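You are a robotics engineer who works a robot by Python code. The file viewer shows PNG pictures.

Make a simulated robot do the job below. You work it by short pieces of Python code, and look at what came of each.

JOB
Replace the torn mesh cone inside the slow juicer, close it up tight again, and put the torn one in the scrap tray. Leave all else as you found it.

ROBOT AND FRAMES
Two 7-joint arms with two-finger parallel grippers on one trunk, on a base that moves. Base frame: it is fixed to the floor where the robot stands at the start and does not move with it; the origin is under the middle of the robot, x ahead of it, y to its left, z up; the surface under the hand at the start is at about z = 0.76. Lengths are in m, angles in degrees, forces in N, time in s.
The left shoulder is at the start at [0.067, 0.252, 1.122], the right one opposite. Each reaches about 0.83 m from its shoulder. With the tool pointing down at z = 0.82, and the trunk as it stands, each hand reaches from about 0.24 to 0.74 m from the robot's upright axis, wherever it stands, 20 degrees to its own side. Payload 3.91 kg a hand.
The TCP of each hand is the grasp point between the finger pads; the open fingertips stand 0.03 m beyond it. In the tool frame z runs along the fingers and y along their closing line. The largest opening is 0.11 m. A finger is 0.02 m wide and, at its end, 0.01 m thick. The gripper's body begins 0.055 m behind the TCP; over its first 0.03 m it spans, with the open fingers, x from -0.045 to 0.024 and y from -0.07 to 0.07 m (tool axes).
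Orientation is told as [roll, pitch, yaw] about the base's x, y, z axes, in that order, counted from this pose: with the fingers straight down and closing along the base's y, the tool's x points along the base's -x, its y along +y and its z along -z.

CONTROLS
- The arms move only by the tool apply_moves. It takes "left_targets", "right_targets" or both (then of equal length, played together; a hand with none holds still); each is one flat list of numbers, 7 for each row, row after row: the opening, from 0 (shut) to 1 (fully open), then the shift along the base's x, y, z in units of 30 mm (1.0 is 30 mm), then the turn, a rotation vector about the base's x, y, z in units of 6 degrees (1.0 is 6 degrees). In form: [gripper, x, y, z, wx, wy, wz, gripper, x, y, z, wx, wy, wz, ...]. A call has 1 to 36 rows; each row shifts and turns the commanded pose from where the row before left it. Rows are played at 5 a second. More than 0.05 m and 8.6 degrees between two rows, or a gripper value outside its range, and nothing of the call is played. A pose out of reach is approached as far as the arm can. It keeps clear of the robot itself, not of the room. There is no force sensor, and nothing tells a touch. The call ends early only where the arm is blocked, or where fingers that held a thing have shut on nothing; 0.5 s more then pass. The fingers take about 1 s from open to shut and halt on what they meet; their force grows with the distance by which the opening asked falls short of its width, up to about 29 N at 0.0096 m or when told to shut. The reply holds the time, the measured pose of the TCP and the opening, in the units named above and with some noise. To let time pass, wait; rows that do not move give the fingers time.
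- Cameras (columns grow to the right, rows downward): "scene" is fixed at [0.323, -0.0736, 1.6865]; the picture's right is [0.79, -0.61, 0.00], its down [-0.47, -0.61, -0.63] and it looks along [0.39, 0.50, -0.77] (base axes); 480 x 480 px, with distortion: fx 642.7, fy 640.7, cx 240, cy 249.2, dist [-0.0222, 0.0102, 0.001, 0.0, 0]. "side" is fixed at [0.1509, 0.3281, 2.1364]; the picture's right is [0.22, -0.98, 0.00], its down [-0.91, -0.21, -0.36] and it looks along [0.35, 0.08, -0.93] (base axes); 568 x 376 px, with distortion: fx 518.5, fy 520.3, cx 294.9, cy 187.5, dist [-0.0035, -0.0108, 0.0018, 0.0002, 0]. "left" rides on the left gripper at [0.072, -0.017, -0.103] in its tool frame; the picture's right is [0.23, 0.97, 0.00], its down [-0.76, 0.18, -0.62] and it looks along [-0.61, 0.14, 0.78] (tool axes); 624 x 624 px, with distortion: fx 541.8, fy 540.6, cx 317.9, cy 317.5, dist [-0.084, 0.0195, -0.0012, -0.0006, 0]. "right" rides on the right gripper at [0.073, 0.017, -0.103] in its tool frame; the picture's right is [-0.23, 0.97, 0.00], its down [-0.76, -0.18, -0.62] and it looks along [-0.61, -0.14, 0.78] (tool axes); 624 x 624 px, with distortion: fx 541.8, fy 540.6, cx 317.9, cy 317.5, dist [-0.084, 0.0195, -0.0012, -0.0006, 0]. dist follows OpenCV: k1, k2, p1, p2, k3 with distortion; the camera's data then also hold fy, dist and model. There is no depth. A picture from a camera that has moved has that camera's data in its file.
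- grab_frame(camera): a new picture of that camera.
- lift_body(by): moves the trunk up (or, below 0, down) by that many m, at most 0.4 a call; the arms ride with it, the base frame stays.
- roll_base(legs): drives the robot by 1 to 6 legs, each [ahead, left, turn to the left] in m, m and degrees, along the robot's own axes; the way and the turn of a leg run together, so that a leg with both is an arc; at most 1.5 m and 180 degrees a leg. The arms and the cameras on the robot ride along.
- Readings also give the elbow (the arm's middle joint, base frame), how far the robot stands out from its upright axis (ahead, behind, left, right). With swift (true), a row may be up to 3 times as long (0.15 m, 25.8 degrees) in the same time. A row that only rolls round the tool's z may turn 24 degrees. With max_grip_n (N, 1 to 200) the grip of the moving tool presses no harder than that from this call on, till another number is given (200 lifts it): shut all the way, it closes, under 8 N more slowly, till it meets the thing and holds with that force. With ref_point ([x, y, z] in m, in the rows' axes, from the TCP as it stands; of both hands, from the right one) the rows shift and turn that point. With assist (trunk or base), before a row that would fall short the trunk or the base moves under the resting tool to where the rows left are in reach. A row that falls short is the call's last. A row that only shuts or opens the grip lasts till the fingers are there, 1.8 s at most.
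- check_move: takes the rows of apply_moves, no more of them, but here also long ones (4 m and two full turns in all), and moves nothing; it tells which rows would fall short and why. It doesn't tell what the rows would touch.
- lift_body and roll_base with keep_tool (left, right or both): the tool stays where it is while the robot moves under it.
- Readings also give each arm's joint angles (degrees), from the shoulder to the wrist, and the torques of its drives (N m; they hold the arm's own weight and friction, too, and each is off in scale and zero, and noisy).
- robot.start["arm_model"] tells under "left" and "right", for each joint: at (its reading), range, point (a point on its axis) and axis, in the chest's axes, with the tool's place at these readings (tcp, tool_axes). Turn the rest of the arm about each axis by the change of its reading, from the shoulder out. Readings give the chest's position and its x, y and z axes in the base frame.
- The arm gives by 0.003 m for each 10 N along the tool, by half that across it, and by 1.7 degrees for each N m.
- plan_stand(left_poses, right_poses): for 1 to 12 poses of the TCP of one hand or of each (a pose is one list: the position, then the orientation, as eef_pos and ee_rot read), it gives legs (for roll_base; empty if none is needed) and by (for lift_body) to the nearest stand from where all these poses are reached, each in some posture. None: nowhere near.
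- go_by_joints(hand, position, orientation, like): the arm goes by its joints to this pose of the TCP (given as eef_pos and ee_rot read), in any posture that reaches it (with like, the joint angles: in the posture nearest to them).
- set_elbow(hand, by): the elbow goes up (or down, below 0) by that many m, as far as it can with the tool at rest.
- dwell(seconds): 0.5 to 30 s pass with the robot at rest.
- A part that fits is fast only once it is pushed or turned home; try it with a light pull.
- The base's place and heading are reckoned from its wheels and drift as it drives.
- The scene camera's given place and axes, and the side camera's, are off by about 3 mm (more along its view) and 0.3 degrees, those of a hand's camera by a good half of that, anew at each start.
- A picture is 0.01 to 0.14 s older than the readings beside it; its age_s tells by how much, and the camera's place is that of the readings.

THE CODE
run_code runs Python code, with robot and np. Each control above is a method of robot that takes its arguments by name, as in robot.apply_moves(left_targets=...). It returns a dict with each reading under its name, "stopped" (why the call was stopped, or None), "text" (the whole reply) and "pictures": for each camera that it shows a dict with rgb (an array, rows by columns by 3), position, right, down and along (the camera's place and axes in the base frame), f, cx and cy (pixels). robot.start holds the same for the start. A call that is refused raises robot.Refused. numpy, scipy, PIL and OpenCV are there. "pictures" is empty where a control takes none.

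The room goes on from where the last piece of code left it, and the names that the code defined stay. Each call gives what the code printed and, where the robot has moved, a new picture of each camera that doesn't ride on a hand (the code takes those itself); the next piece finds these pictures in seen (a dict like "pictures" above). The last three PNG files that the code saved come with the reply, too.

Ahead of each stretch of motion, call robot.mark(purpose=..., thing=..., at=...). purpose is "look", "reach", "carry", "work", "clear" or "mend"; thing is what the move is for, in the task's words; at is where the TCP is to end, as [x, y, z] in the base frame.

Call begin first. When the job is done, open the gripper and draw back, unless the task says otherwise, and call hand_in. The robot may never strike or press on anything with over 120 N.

Request:
begin()

```text
The code runs in /workdir/runs/start0.
time: 0.0
left_eef_pos: [0.4294, 0.4418, 1.1143]
left_ee_rot: [0.0, -0.1, 0.0]
left_opening: 0.11
left_joint angles: [13.1, 118.6, 25.6, 102.3, 118.8, -91.8, 22.9]
left_joint torques: [9.92, 10.79, 6.5, -3.06, -0.04, 0.03, 0.02]
left_elbow: [0.1364, 0.5382, 1.2818]
right_eef_pos: [0.43, 0.0338, 1.1495]
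right_ee_rot: [0.0, 0.0, 0.1]
right_opening: 0.1099
right_joint angles: [142.6, 6.6, -82.0, 85.7, -66.0, 101.8, -96.7]
right_joint torques: [15.79, 2.48, 7.81, -2.08, -0.21, -0.08, -0.14]
right_elbow: [0.3697, -0.2612, 1.2665]
trunk travel left (down, up): [-0.386, 0.128]
robot x, y, heading: [0.0021, -0.0009, 0.2]
stands out: [0.478, 0.296, 0.615, 0.322]
chest position: [0.0496, -0.0004, 1.1311]
chest axes: [[0.8827, 0.0, -0.47], [0.0, 1.0, 0.0], [0.47, 0.0, 0.8827]]
at 0 s; pictures: scene, side
```

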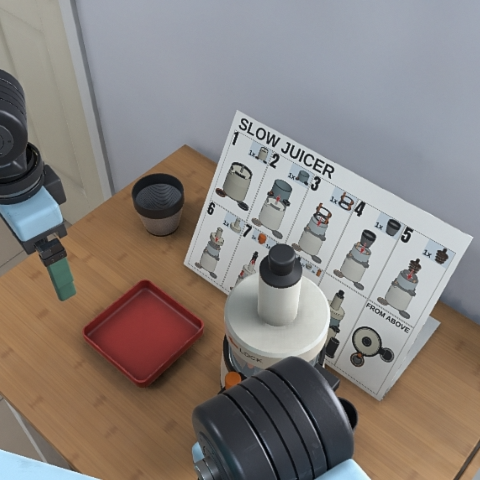

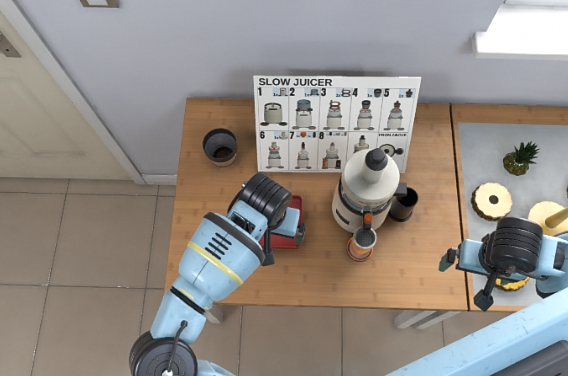

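```python
from PIL import Image
import cv2, json
def save(p,name,scale=1,box=None):
    a=p['rgb'] if isinstance(p,dict) else p
    im=Image.fromarray(np.asarray(a).astype(np.uint8))
    if box: im=im.crop(box)
    im=im.resize((int(im.width*scale),int(im.height*scale)),Image.LANCZOS); im.save(name)
S=robot.start
print(S.keys())
print(S['pictures'].keys())
print({k:v for k,v in S['pictures']['scene'].items() if k!='rgb'})
print(S['arm_model'])
L=robot.grab_frame(camera='left'); R=robot.grab_frame(camera='right')
print(L['text'])
save(L['pictures']['left'],'l.png',1.5); save(R['pictures']['right'],'r.png',1.5)
save(S['pictures']['scene'],'s.png',2.5)
```

```text
dict_keys(['stopped', 'text', 'time', 'left_eef_pos', 'left_ee_rot', 'left_opening', 'left_joint angles', 'left_joint torques', 'left_elbow', 'right_eef_pos', 'right_ee_rot', 'right_opening', 'right_joint angles', 'right_joint torques', 'right_elbow', 'trunk travel left (down, up)', 'robot x, y, heading', 'stands out', 'chest position', 'chest axes', 'pictures', 'arm_model'])
dict_keys(['scene', 'right', 'left', 'side'])
{'position': array([ 0.323 , -0.0736,  1.6865]), 'right': array([ 0.7936, -0.6085,  0.    ]), 'down': array([-0.4701, -0.6131, -0.6349]), 'along': array([ 0.3863,  0.5039, -0.7726]), 'f': 642.7, 'cx': 240.0, 'cy': 249.2, 'fy': 640.7, 'dist': array([-0.0222,  0.0102,  0.001 ,  0.    ,  0.    ]), 'model': 'radial', 'age_s': 0.04}
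{'left': {'at': [13.09, 118.64, 25.61, 102.31, 118.76, -91.76, 22.92], 'range': [[-66.0, 170.0], [-23.0, 147.0], [-147.0, 147.0], [2.0, 144.0], [-164.0, 164.0], [-115.0, 115.0], [-172.0, 172.0]], 'point': [[0.02, 0.182, 0.0], [0.02, 0.252, 0.0], [0.0092, 0.3396, 0.0466], [0.0077, 0.5379, 0.1726], [0.0879, 0.524, 0.2352], [0.2545, 0.4426, 0.3315], [0.2804, 0.4426, 0.283]], 'axis': [[0.0, -1.0, 0.0], [0.974, 0.0, 0.2265], [0.1085, -0.8777, -0.4668], [0.6003, 0.4322, -0.673], [-0.7973, 0.3895, -0.4611], [-0.3439, -0.921, -0.1832], [-0.4712, 0.0005, 0.882]], 'slides': [False, False, False, False, False, False, False], 'tcp': [0.344, 0.4425, 0.164], 'tool_axes': [[-0.882, 0.0002, -0.4712], [0.0004, 1.0, -0.0003], [0.4712, -0.0005, -0.882]]}, 'right': {'at': [142.62, 6.55, -82.02, 85.66, -65.98, 101.77, -96.66], 'range': [[-66.0, 170.0], [-23.0, 147.0], [-147.0, 147.0], [2.0, 144.0], [-164.0, 164.0], [-115.0, 115.0], [-172.0, 172.0]], 'point': [[0.02, -0.182, 0.0], [0.02, -0.252, 0.0], [0.0802, -0.2634, 0.0788], [0.2195, -0.2605, 0.2679], [0.238, -0.1705, 0.3141], [0.2389, 0.0326, 0.3629], [0.2648, 0.0326, 0.3143]], 'axis': [[0.0, -1.0, 0.0], [0.7946, 0.0, -0.6071], [0.6032, -0.1141, 0.7894], [-0.7965, -0.138, 0.5887], [0.0041, 0.9724, 0.2334], [-0.8765, 0.1158, -0.4673], [0.4705, 0.0, -0.8824]], 'slides': [False, False, False, False, False, False, False], 'tcp': [0.3283, 0.0326, 0.1952], 'tool_axes': [[-0.8824, -0.0001, -0.4705], [-0.0001, 1.0, 0.0], [0.4705, 0.0, -0.8824]]}}
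taken
at 0 s; pictures: l.png, r.png, s.png
```

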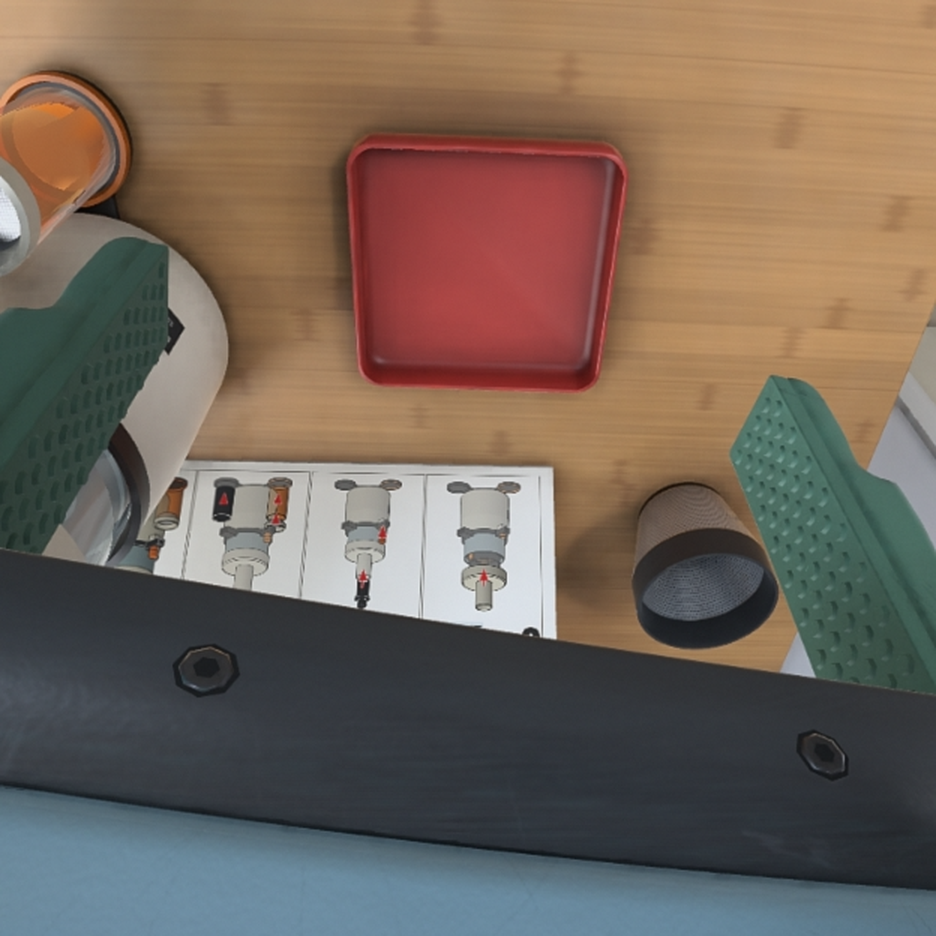

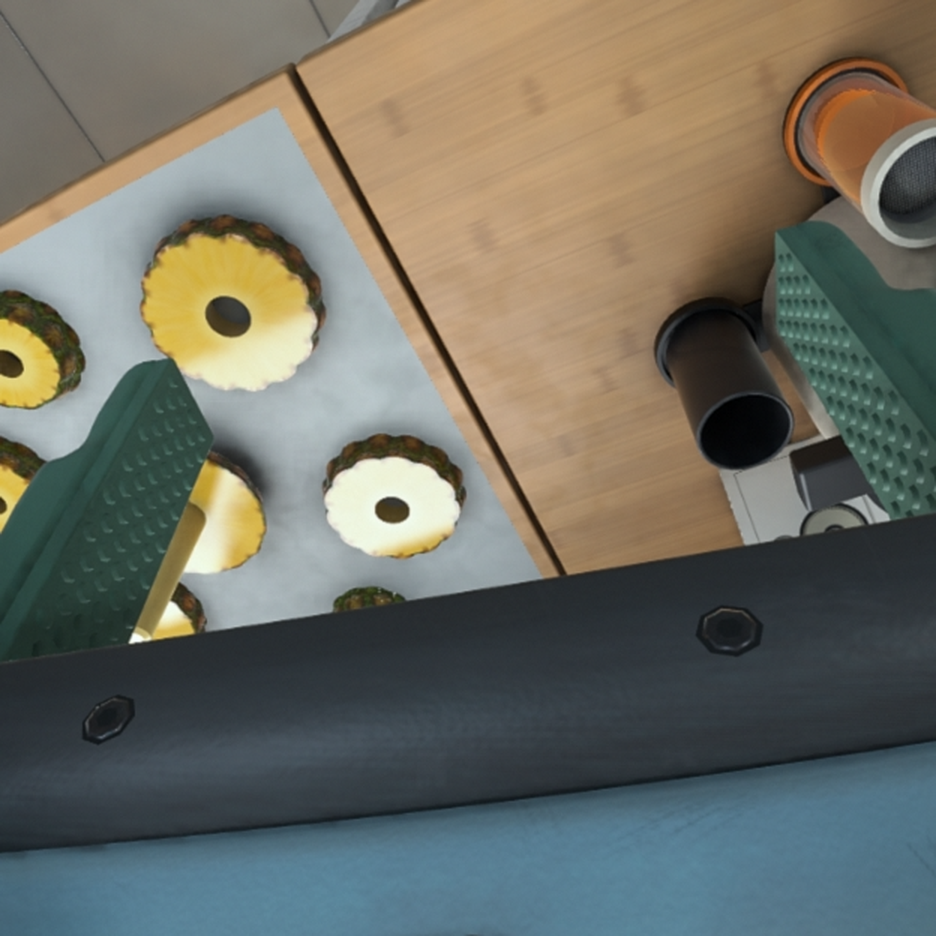

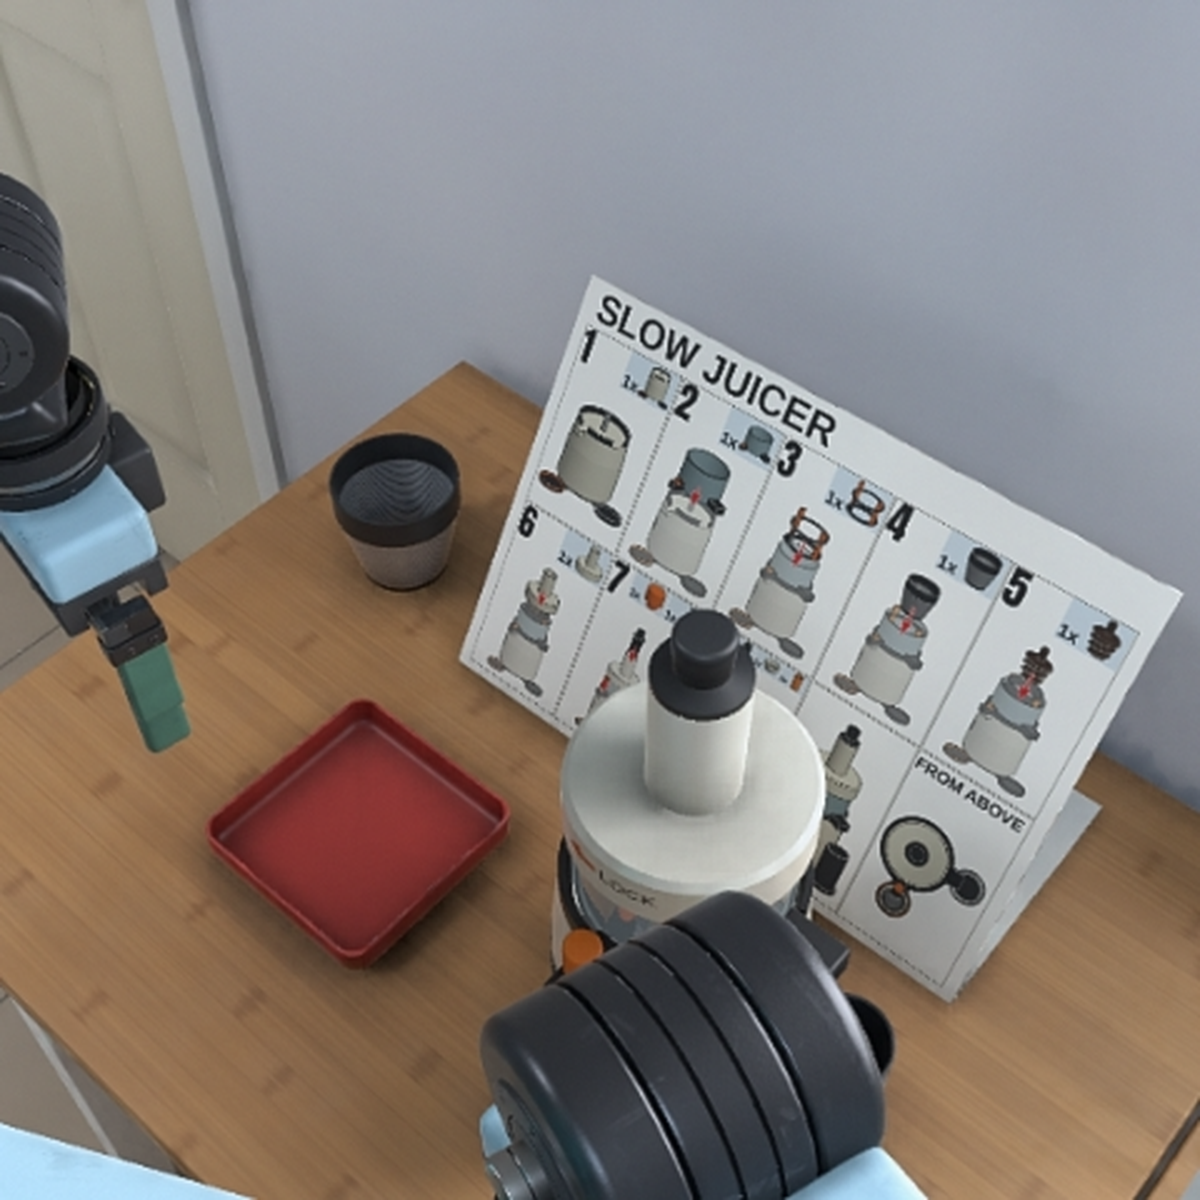

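```python
def avg(cam,n=6):
    ps=[robot.grab_frame(camera=cam)['pictures'][cam] for i in range(n)]
    p=dict(ps[-1]); p['rgb']=np.mean([q['rgb'].astype(float) for q in ps],axis=0).round().astype(np.uint8)
    return p
sc0=avg('scene'); sd0=avg('side'); l0=avg('left',3); r0=avg('right',3)
save(sd0,'a.png',5,(240,60,440,280))
save(sc0,'b.png',5,(180,100,480,300))
save(sc0,'c.png',6,(200,230,400,420))
```

```text
at 0 s; pictures: a.png, b.png, c.png
```

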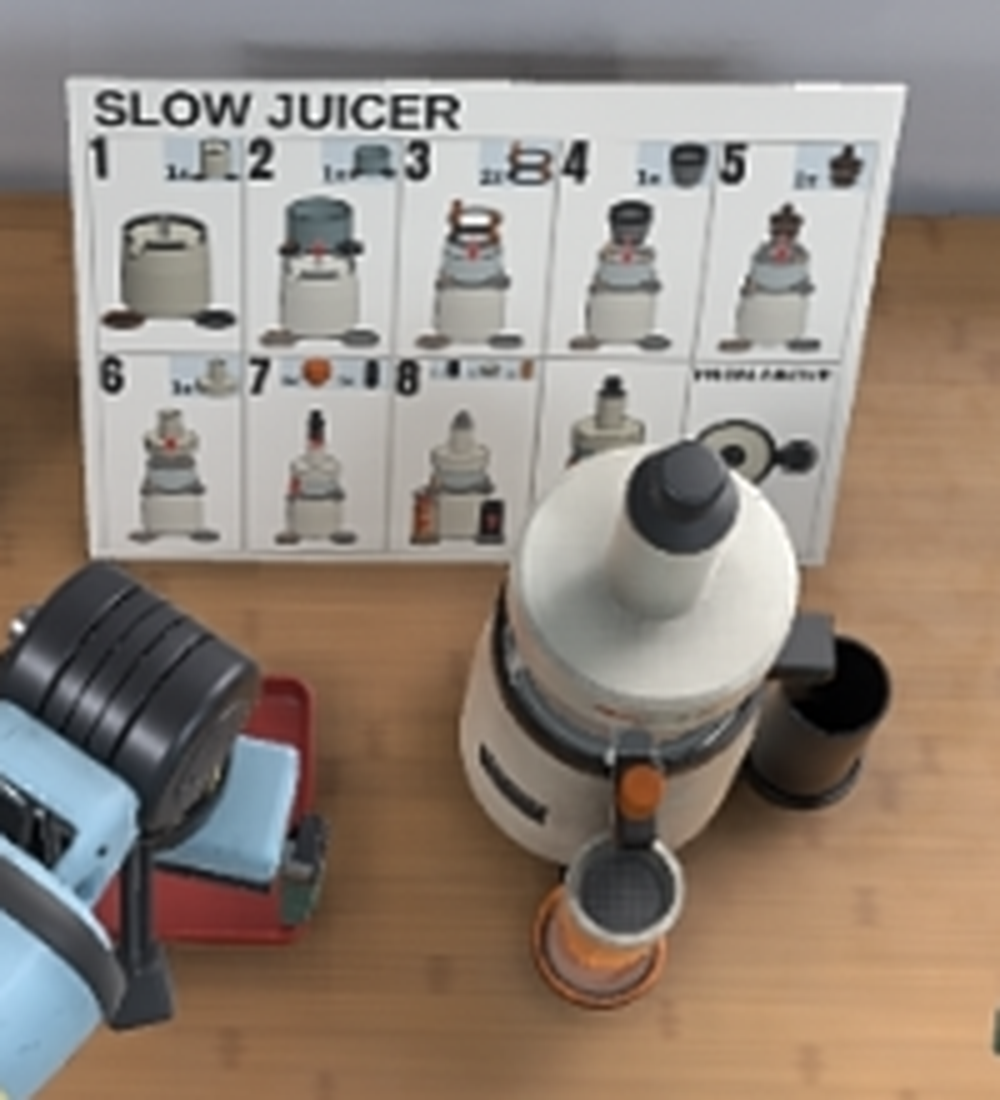

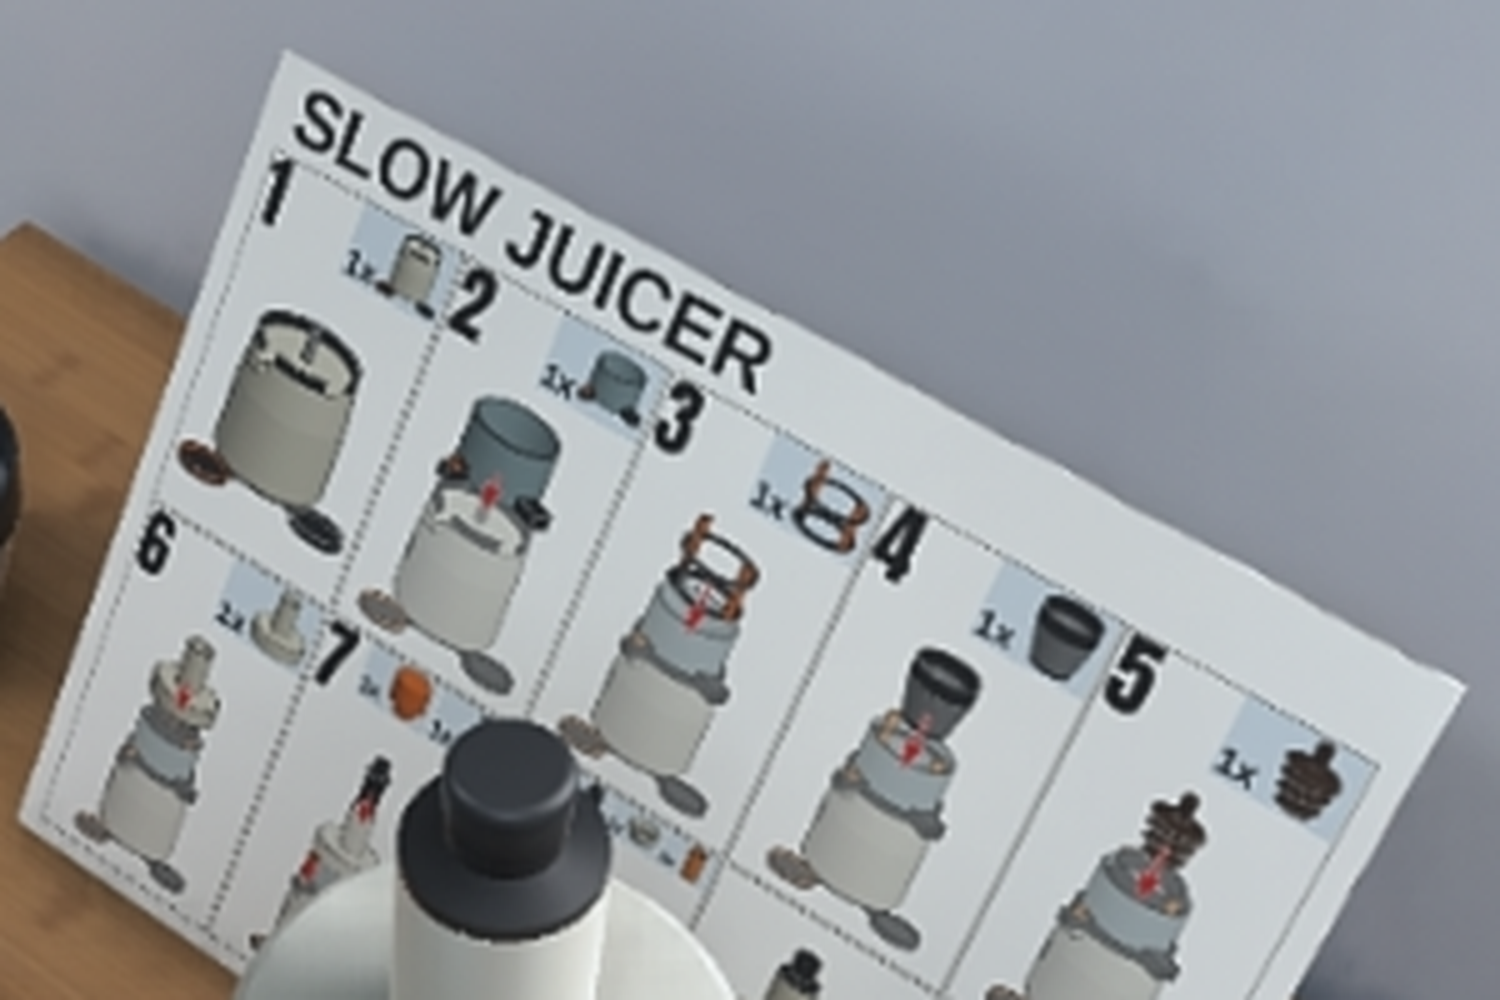

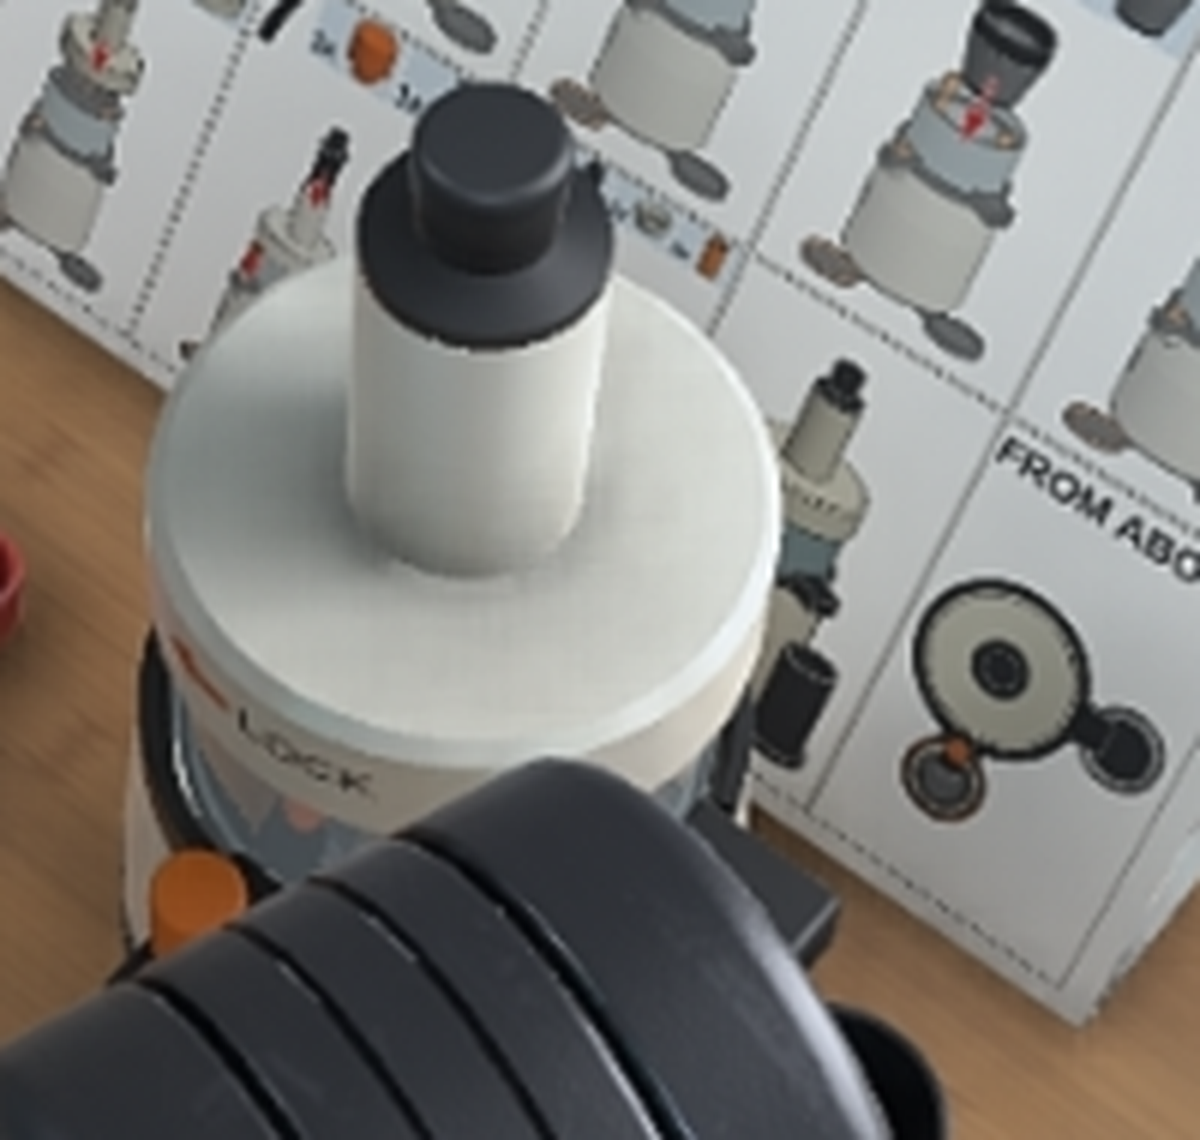

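```python
from scipy.spatial.transform import Rotation as Rot
from scipy.optimize import least_squares
def KD(p):
    K=np.array([[p['f'],0,p['cx']],[0,p.get('fy',p['f']),p['cy']],[0,0,1.]]); return K,np.array(p.get('dist',np.zeros(5)),float)
def Rm(p): return np.array([p['right'],p['down'],p['along']],float)
def ray(p,uv):
    K,D=KD(p); n=cv2.undistortPoints(np.array([[uv]],float),K,D)[0,0]
    d=Rm(p).T@np.array([n[0],n[1],1]); return np.array(p['position'],float),d/np.linalg.norm(d)
def proj(p,X):
    X=np.atleast_2d(np.array(X,float)); K,D=KD(p); Y=(X-p['position'])@Rm(p).T
    uv,_=cv2.projectPoints(Y,np.zeros(3),np.zeros(3),K,D); return uv[:,0,:]
def onz(p,uv,z):
    o,d=ray(p,uv); return o+d*(z-o[2])/d[2]
def tri(*obs):
    A=np.zeros((3,3));b=np.zeros(3)
    rs=[ray(p,uv) for p,uv in obs]
    for o,d in rs:
        M=np.eye(3)-np.outer(d,d);A+=M;b+=M@o
    X=np.linalg.solve(A,b)
    return X,[float(np.linalg.norm(np.cross(X-o,d))) for o,d in rs]
def circ(c,r,n=90):
    t=np.linspace(0,2*np.pi,n); return np.c_[c[0]+r*np.cos(t),c[1]+r*np.sin(t),np.full(n,c[2])]
def overlay(p,name,curves,scale=4,box=None,pts=()):
    a=p['rgb']; box=box or (0,0,a.shape[1],a.shape[0])
    im=Image.fromarray(a).crop(box); im=np.array(im.resize((int(im.width*scale),int(im.height*scale)),Image.LANCZOS))
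    cols=[(255,0,0),(0,255,0),(0,120,255),(255,255,0),(255,0,255),(0,255,255)]
    for i,c in enumerate(curves):
        uv=(proj(p,c)-np.array(box[:2])+0.5)*scale-0.5
        cv2.polylines(im,[(uv*16).astype(np.int32)],False,cols[i%6],1,cv2.LINE_AA,4)
    for X in pts:
        uv=(proj(p,X)[0]-np.array(box[:2])+0.5)*scale-0.5
        cv2.drawMarker(im,tuple(int(x) for x in uv),(255,0,0),cv2.MARKER_CROSS,12,1)
    Image.fromarray(im).save(name)
def px(u,v,scale,box): return ((u+0.5)/scale-0.5+box[0],(v+0.5)/scale-0.5+box[1])
np.set_printoptions(precision=4,suppress=True)
print('pusher top',tri((sc0,px(492,145,6,(200,230))),(sd0,px(695,473,5,(240,60)))))
print('plug top',tri((sc0,px(198,885,6,(200,230))),(sd0,px(642,786,5,(240,60)))))
print('cone top',tri((sc0,px(395,485,2.5,(0,0))),(l0,px(705,588,1.5,(0,0)))))
print('card TL',tri((sc0,px(287,50,5,(180,100))),(sd0,px(67,78,5,(240,60)))))
print('card TR',tri((sc0,px(1467,686,5,(180,100))),(sd0,px(906,86,5,(240,60)))))
print('card BL',tri((sc0,px(18,820,5,(180,100))),(sd0,px(90,558,5,(240,60))),(l0,px(554,467,1.5,(0,0)))))
print('card BR',tri((sc0,px(1080,1027,6,(200,230))),(sd0,px(824,565,5,(240,60)))))
save(sd0,'a.png',3,(150,60,568,330))
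save(l0,'b.png',5,(400,300,540,450))
save(sc0,'c.png',8,(110,160,210,250))
```

```text
pusher top (array([0.6379, 0.2568, 1.1293]), [0.0031092094473761604, 0.0031092094473759136])
plug top (array([0.5554, 0.2419, 0.9574]), [0.0025952259922516264, 0.002595225992251881])
cone top (array([0.6981, 0.6586, 0.8565]), [0.0019209065141494656, 0.0019209065141494494])
card TL (array([0.8294, 0.5906, 1.0302]), [0.0034372130361813515, 0.0034372130361815362])
card TR (array([0.9212, 0.1822, 1.026 ]), [0.0030285040191750743, 0.003028504019174964])
card BL (array([0.6809, 0.5569, 0.7762]), [0.004100024813027558, 0.00370090797103461, 0.0010628108715522863])
card BR (array([0.7702, 0.1505, 0.7732]), [0.0038790461451051776, 0.003879046145105446])
at 0 s; pictures: a.png, b.png, c.png
```

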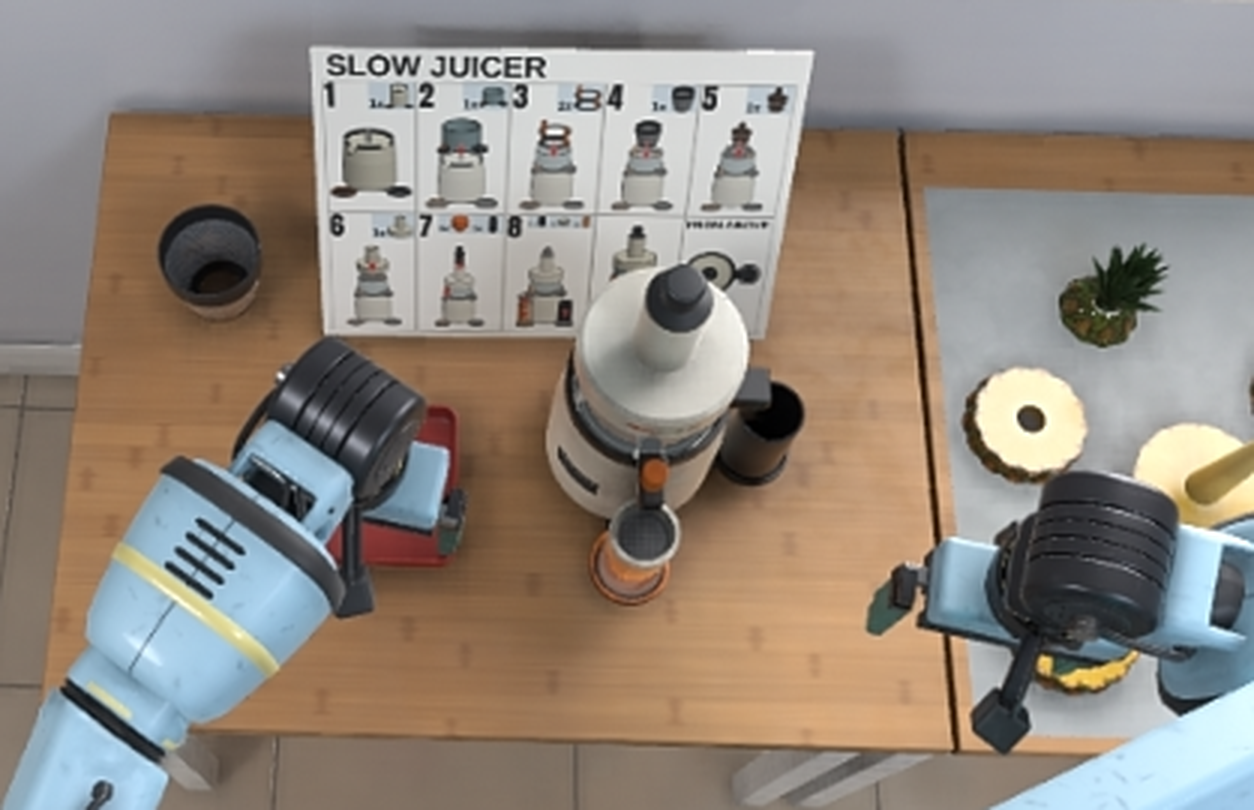

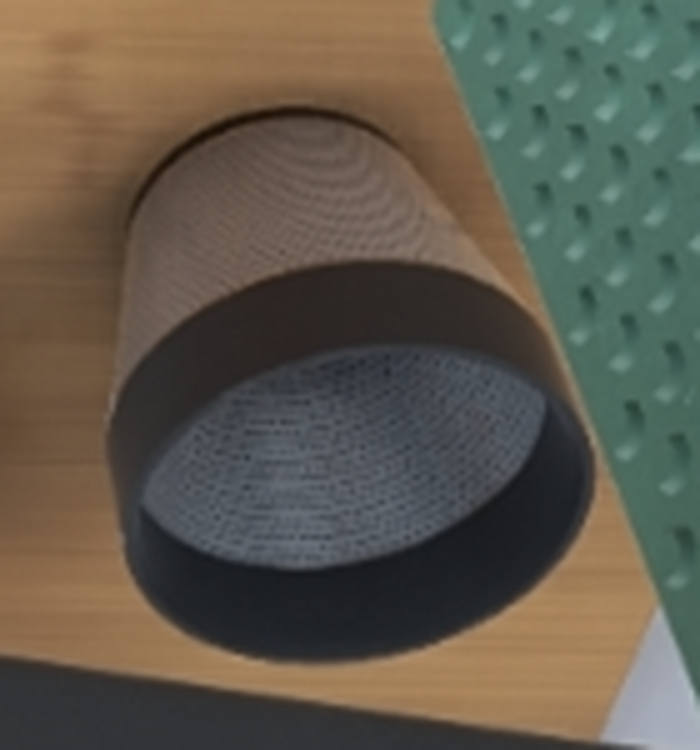

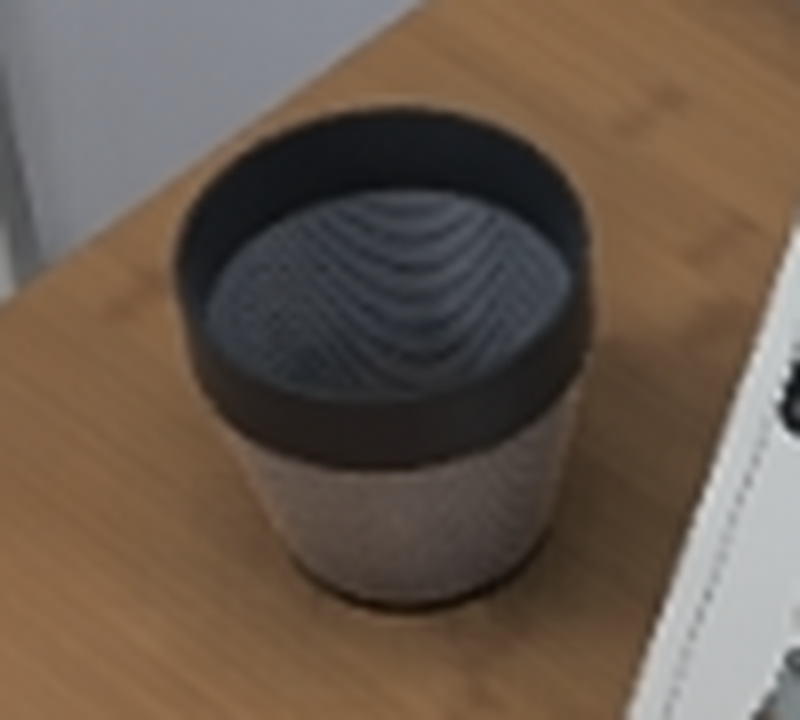

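```python
def grid(p,name,box,scale,step=10):
    a=p['rgb']; im=Image.fromarray(a).crop(box); im=np.array(im.resize((int(im.width*scale),int(im.height*scale)),Image.BICUBIC))
    for u in range((box[0]//step+1)*step,box[2],step):
        x=int((u-box[0]+0.5)*scale); cv2.line(im,(x,0),(x,8),(255,255,0),1); cv2.putText(im,str(u),(x-12,20),0,0.4,(255,255,0),1)
    for v in range((box[1]//step+1)*step,box[3],step):
        y=int((v-box[1]+0.5)*scale); cv2.line(im,(0,y),(8,y),(255,255,0),1); cv2.putText(im,str(v),(10,y+4),0,0.4,(255,255,0),1)
    Image.fromarray(im).save(name)
J=np.array([0.638,0.257])
cur=[circ([*J,1.129],0.0145),circ([*J,1.10],0.0245),circ([*J,1.03],0.0235),circ([*J,1.025],0.066),circ([*J,0.76],0.075),circ([0.698,0.6586,0.8565],0.046),circ([0.698,0.6586,0.76],0.034)]
overlay(sc0,'a.png',cur,4,(80,150,380,420))
overlay(sd0,'b.png',cur,5,(190,110,430,270))
overlay(l0,'c.png',cur,2)
print({k:v for k,v in l0.items() if k!='rgb'})
```

```text
{'position': array([0.3576, 0.4266, 1.2196]), 'right': array([-0.2264,  0.974 , -0.001 ]), 'down': array([0.7617, 0.1776, 0.6232]), 'along': array([ 0.6072,  0.1403, -0.7821]), 'f': 541.8, 'cx': 317.9, 'cy': 317.5, 'fy': 540.6, 'dist': array([-0.084 ,  0.0195, -0.0012, -0.0006,  0.    ]), 'model': 'radial', 'age_s': 0.053}
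at 0 s; pictures: a.png, b.png, c.png
```

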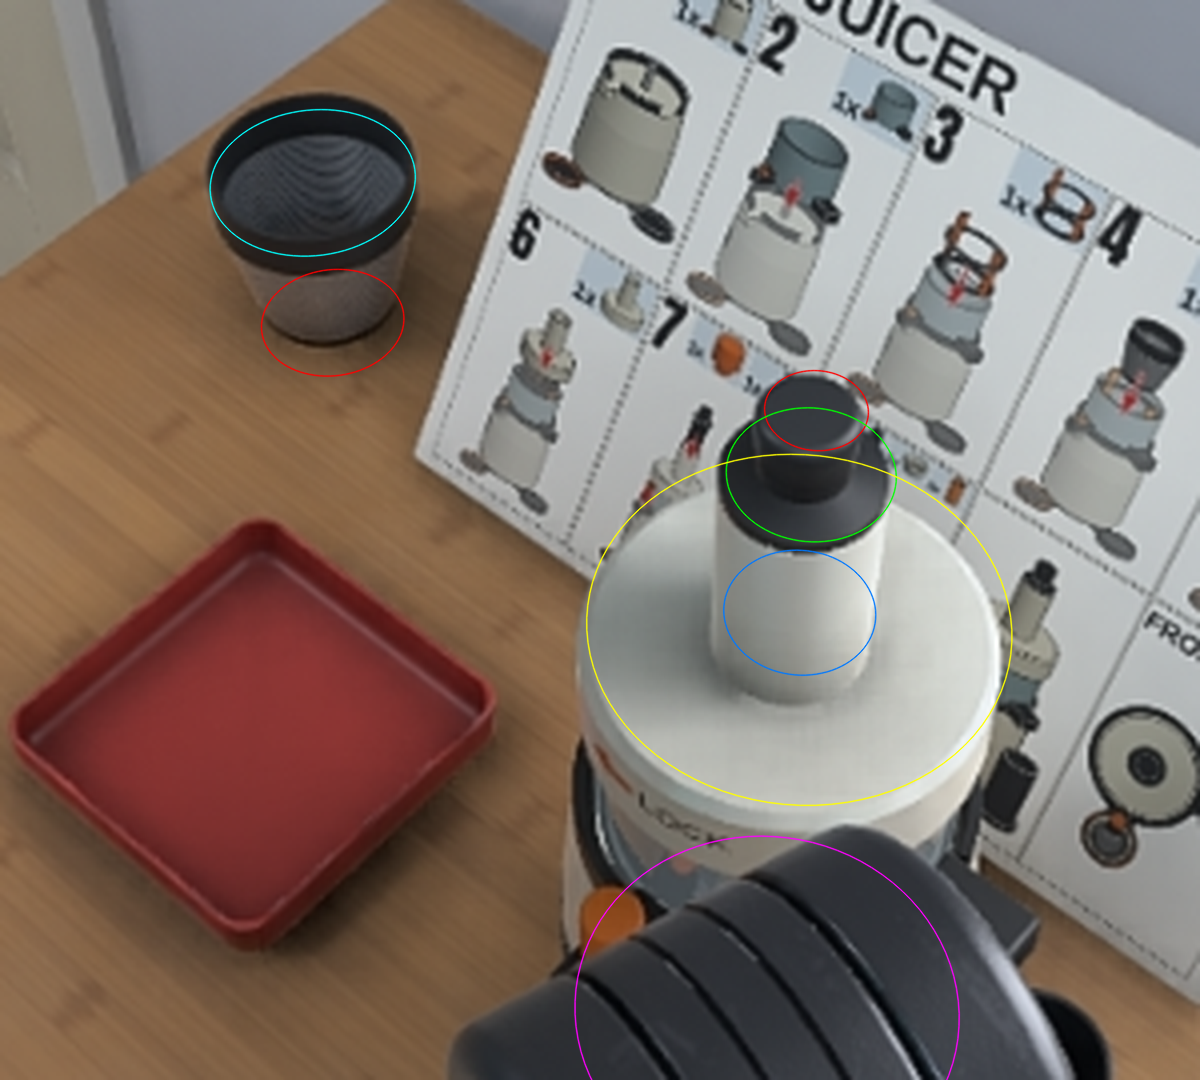

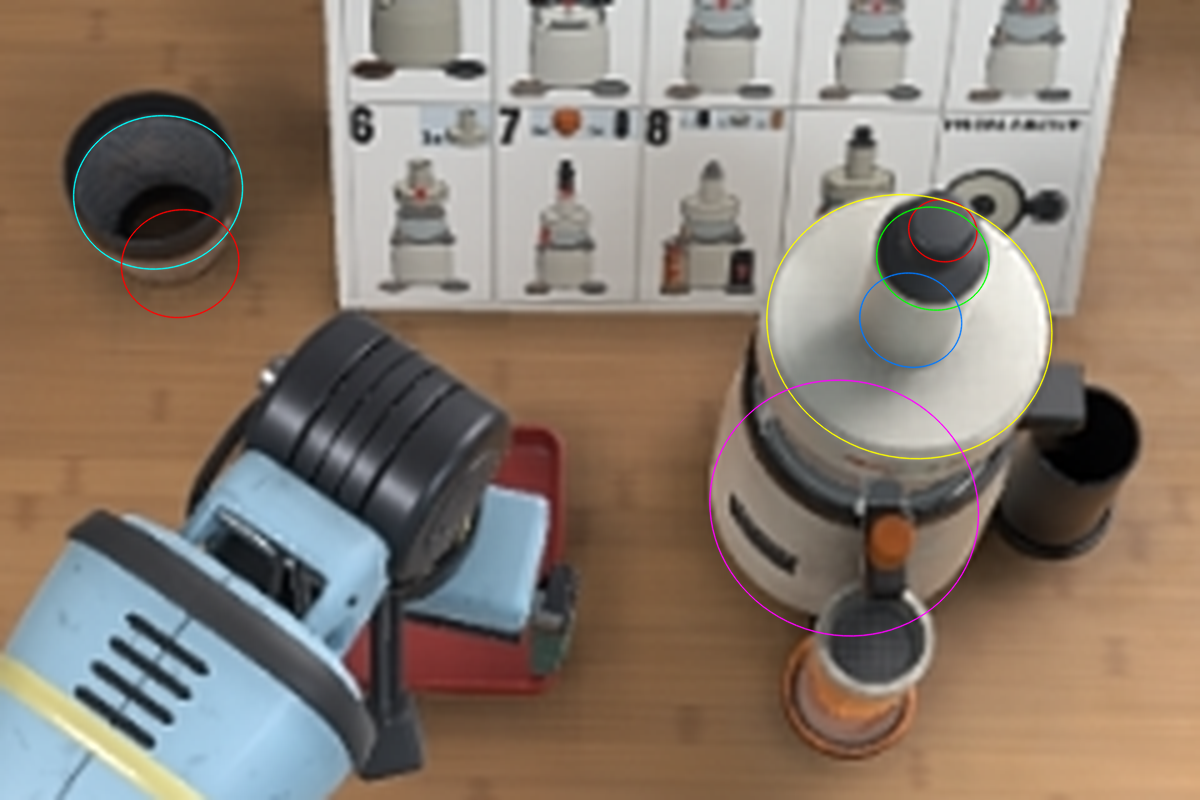

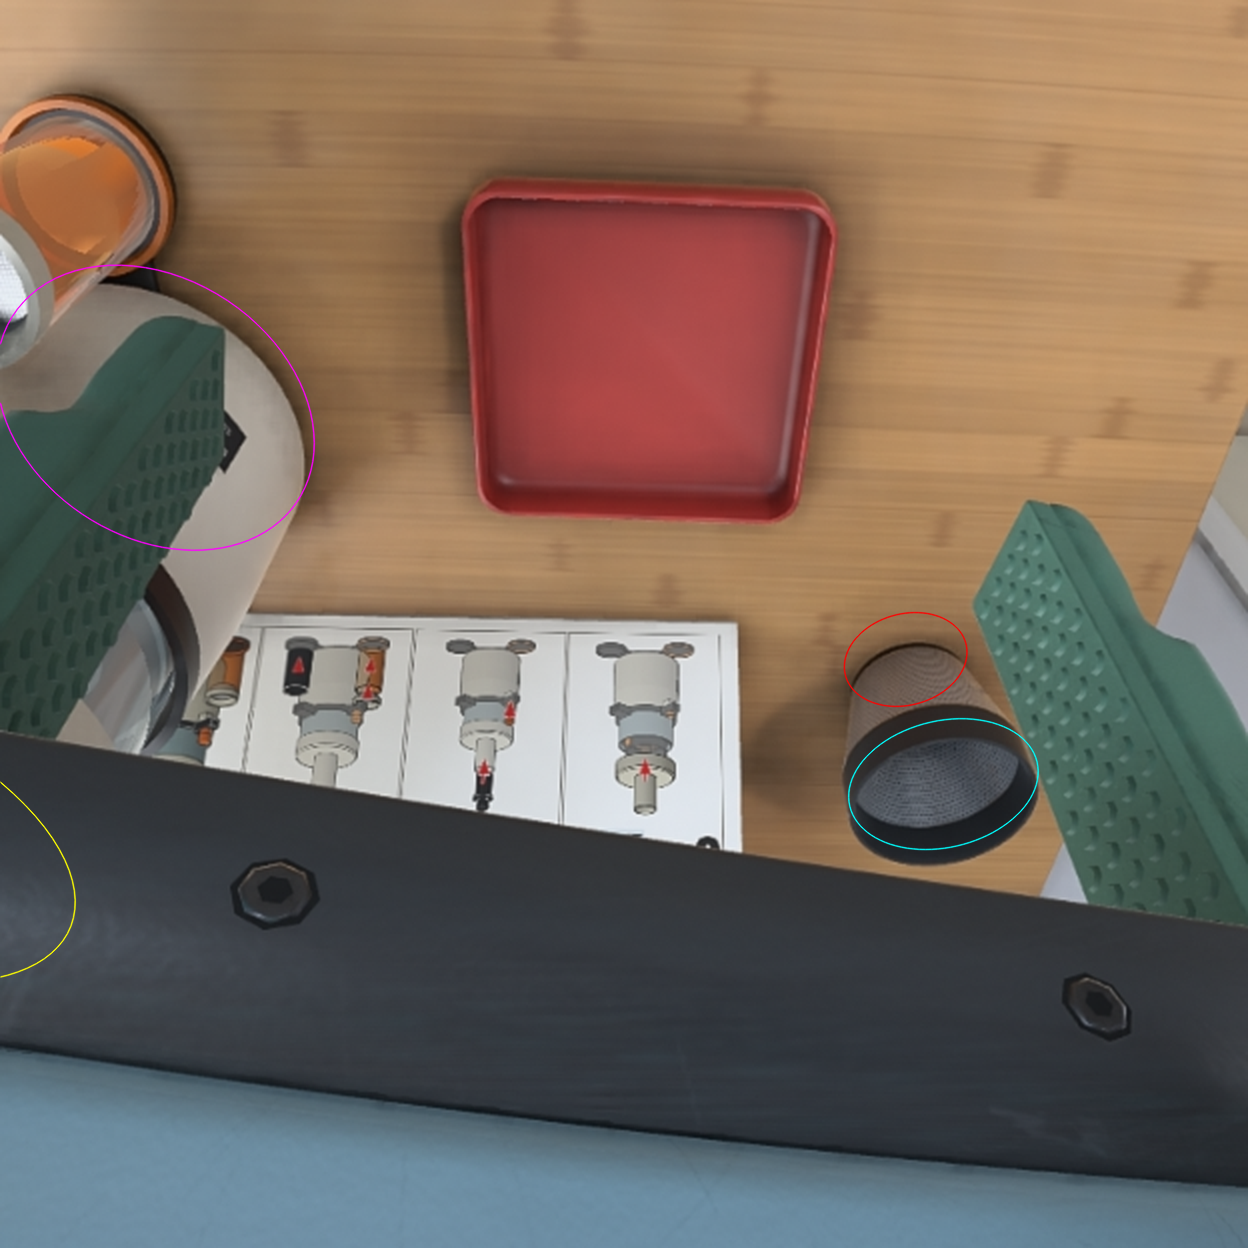

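```python
def ortho(p,z,x0=0.25,x1=0.95,y0=-0.05,y1=0.8,res=0.001):
    xs=np.arange(x1,x0,-res); ys=np.arange(y1,y0,-res)
    Y,X=np.meshgrid(ys,xs); P=np.c_[X.ravel(),Y.ravel(),np.full(X.size,z)]
    C=(P-p['position'])@Rm(p).T; K,D=KD(p)
    x=C[:,0]/C[:,2];y=C[:,1]/C[:,2];r2=x*x+y*y;k=1+D[0]*r2+D[1]*r2*r2
    u=K[0,0]*(x*k+2*D[2]*x*y+D[3]*(r2+2*x*x))+K[0,2]; v=K[1,1]*(y*k+D[2]*(r2+2*y*y)+2*D[3]*x*y)+K[1,2]
    u[C[:,2]<0.01]=-10
    return cv2.remap(p['rgb'],u.reshape(X.shape).astype(np.float32),v.reshape(X.shape).astype(np.float32),cv2.INTER_CUBIC)
O={k:ortho(p,0.765) for k,p in dict(sc=sc0,sd=sd0,l=l0,r=r0).items()}
Image.fromarray(np.vstack([np.hstack([O['sc'],O['sd']]),np.hstack([O['l'],O['r']])])).save('a.png')
```

```text
at 0 s; pictures: a.png
```

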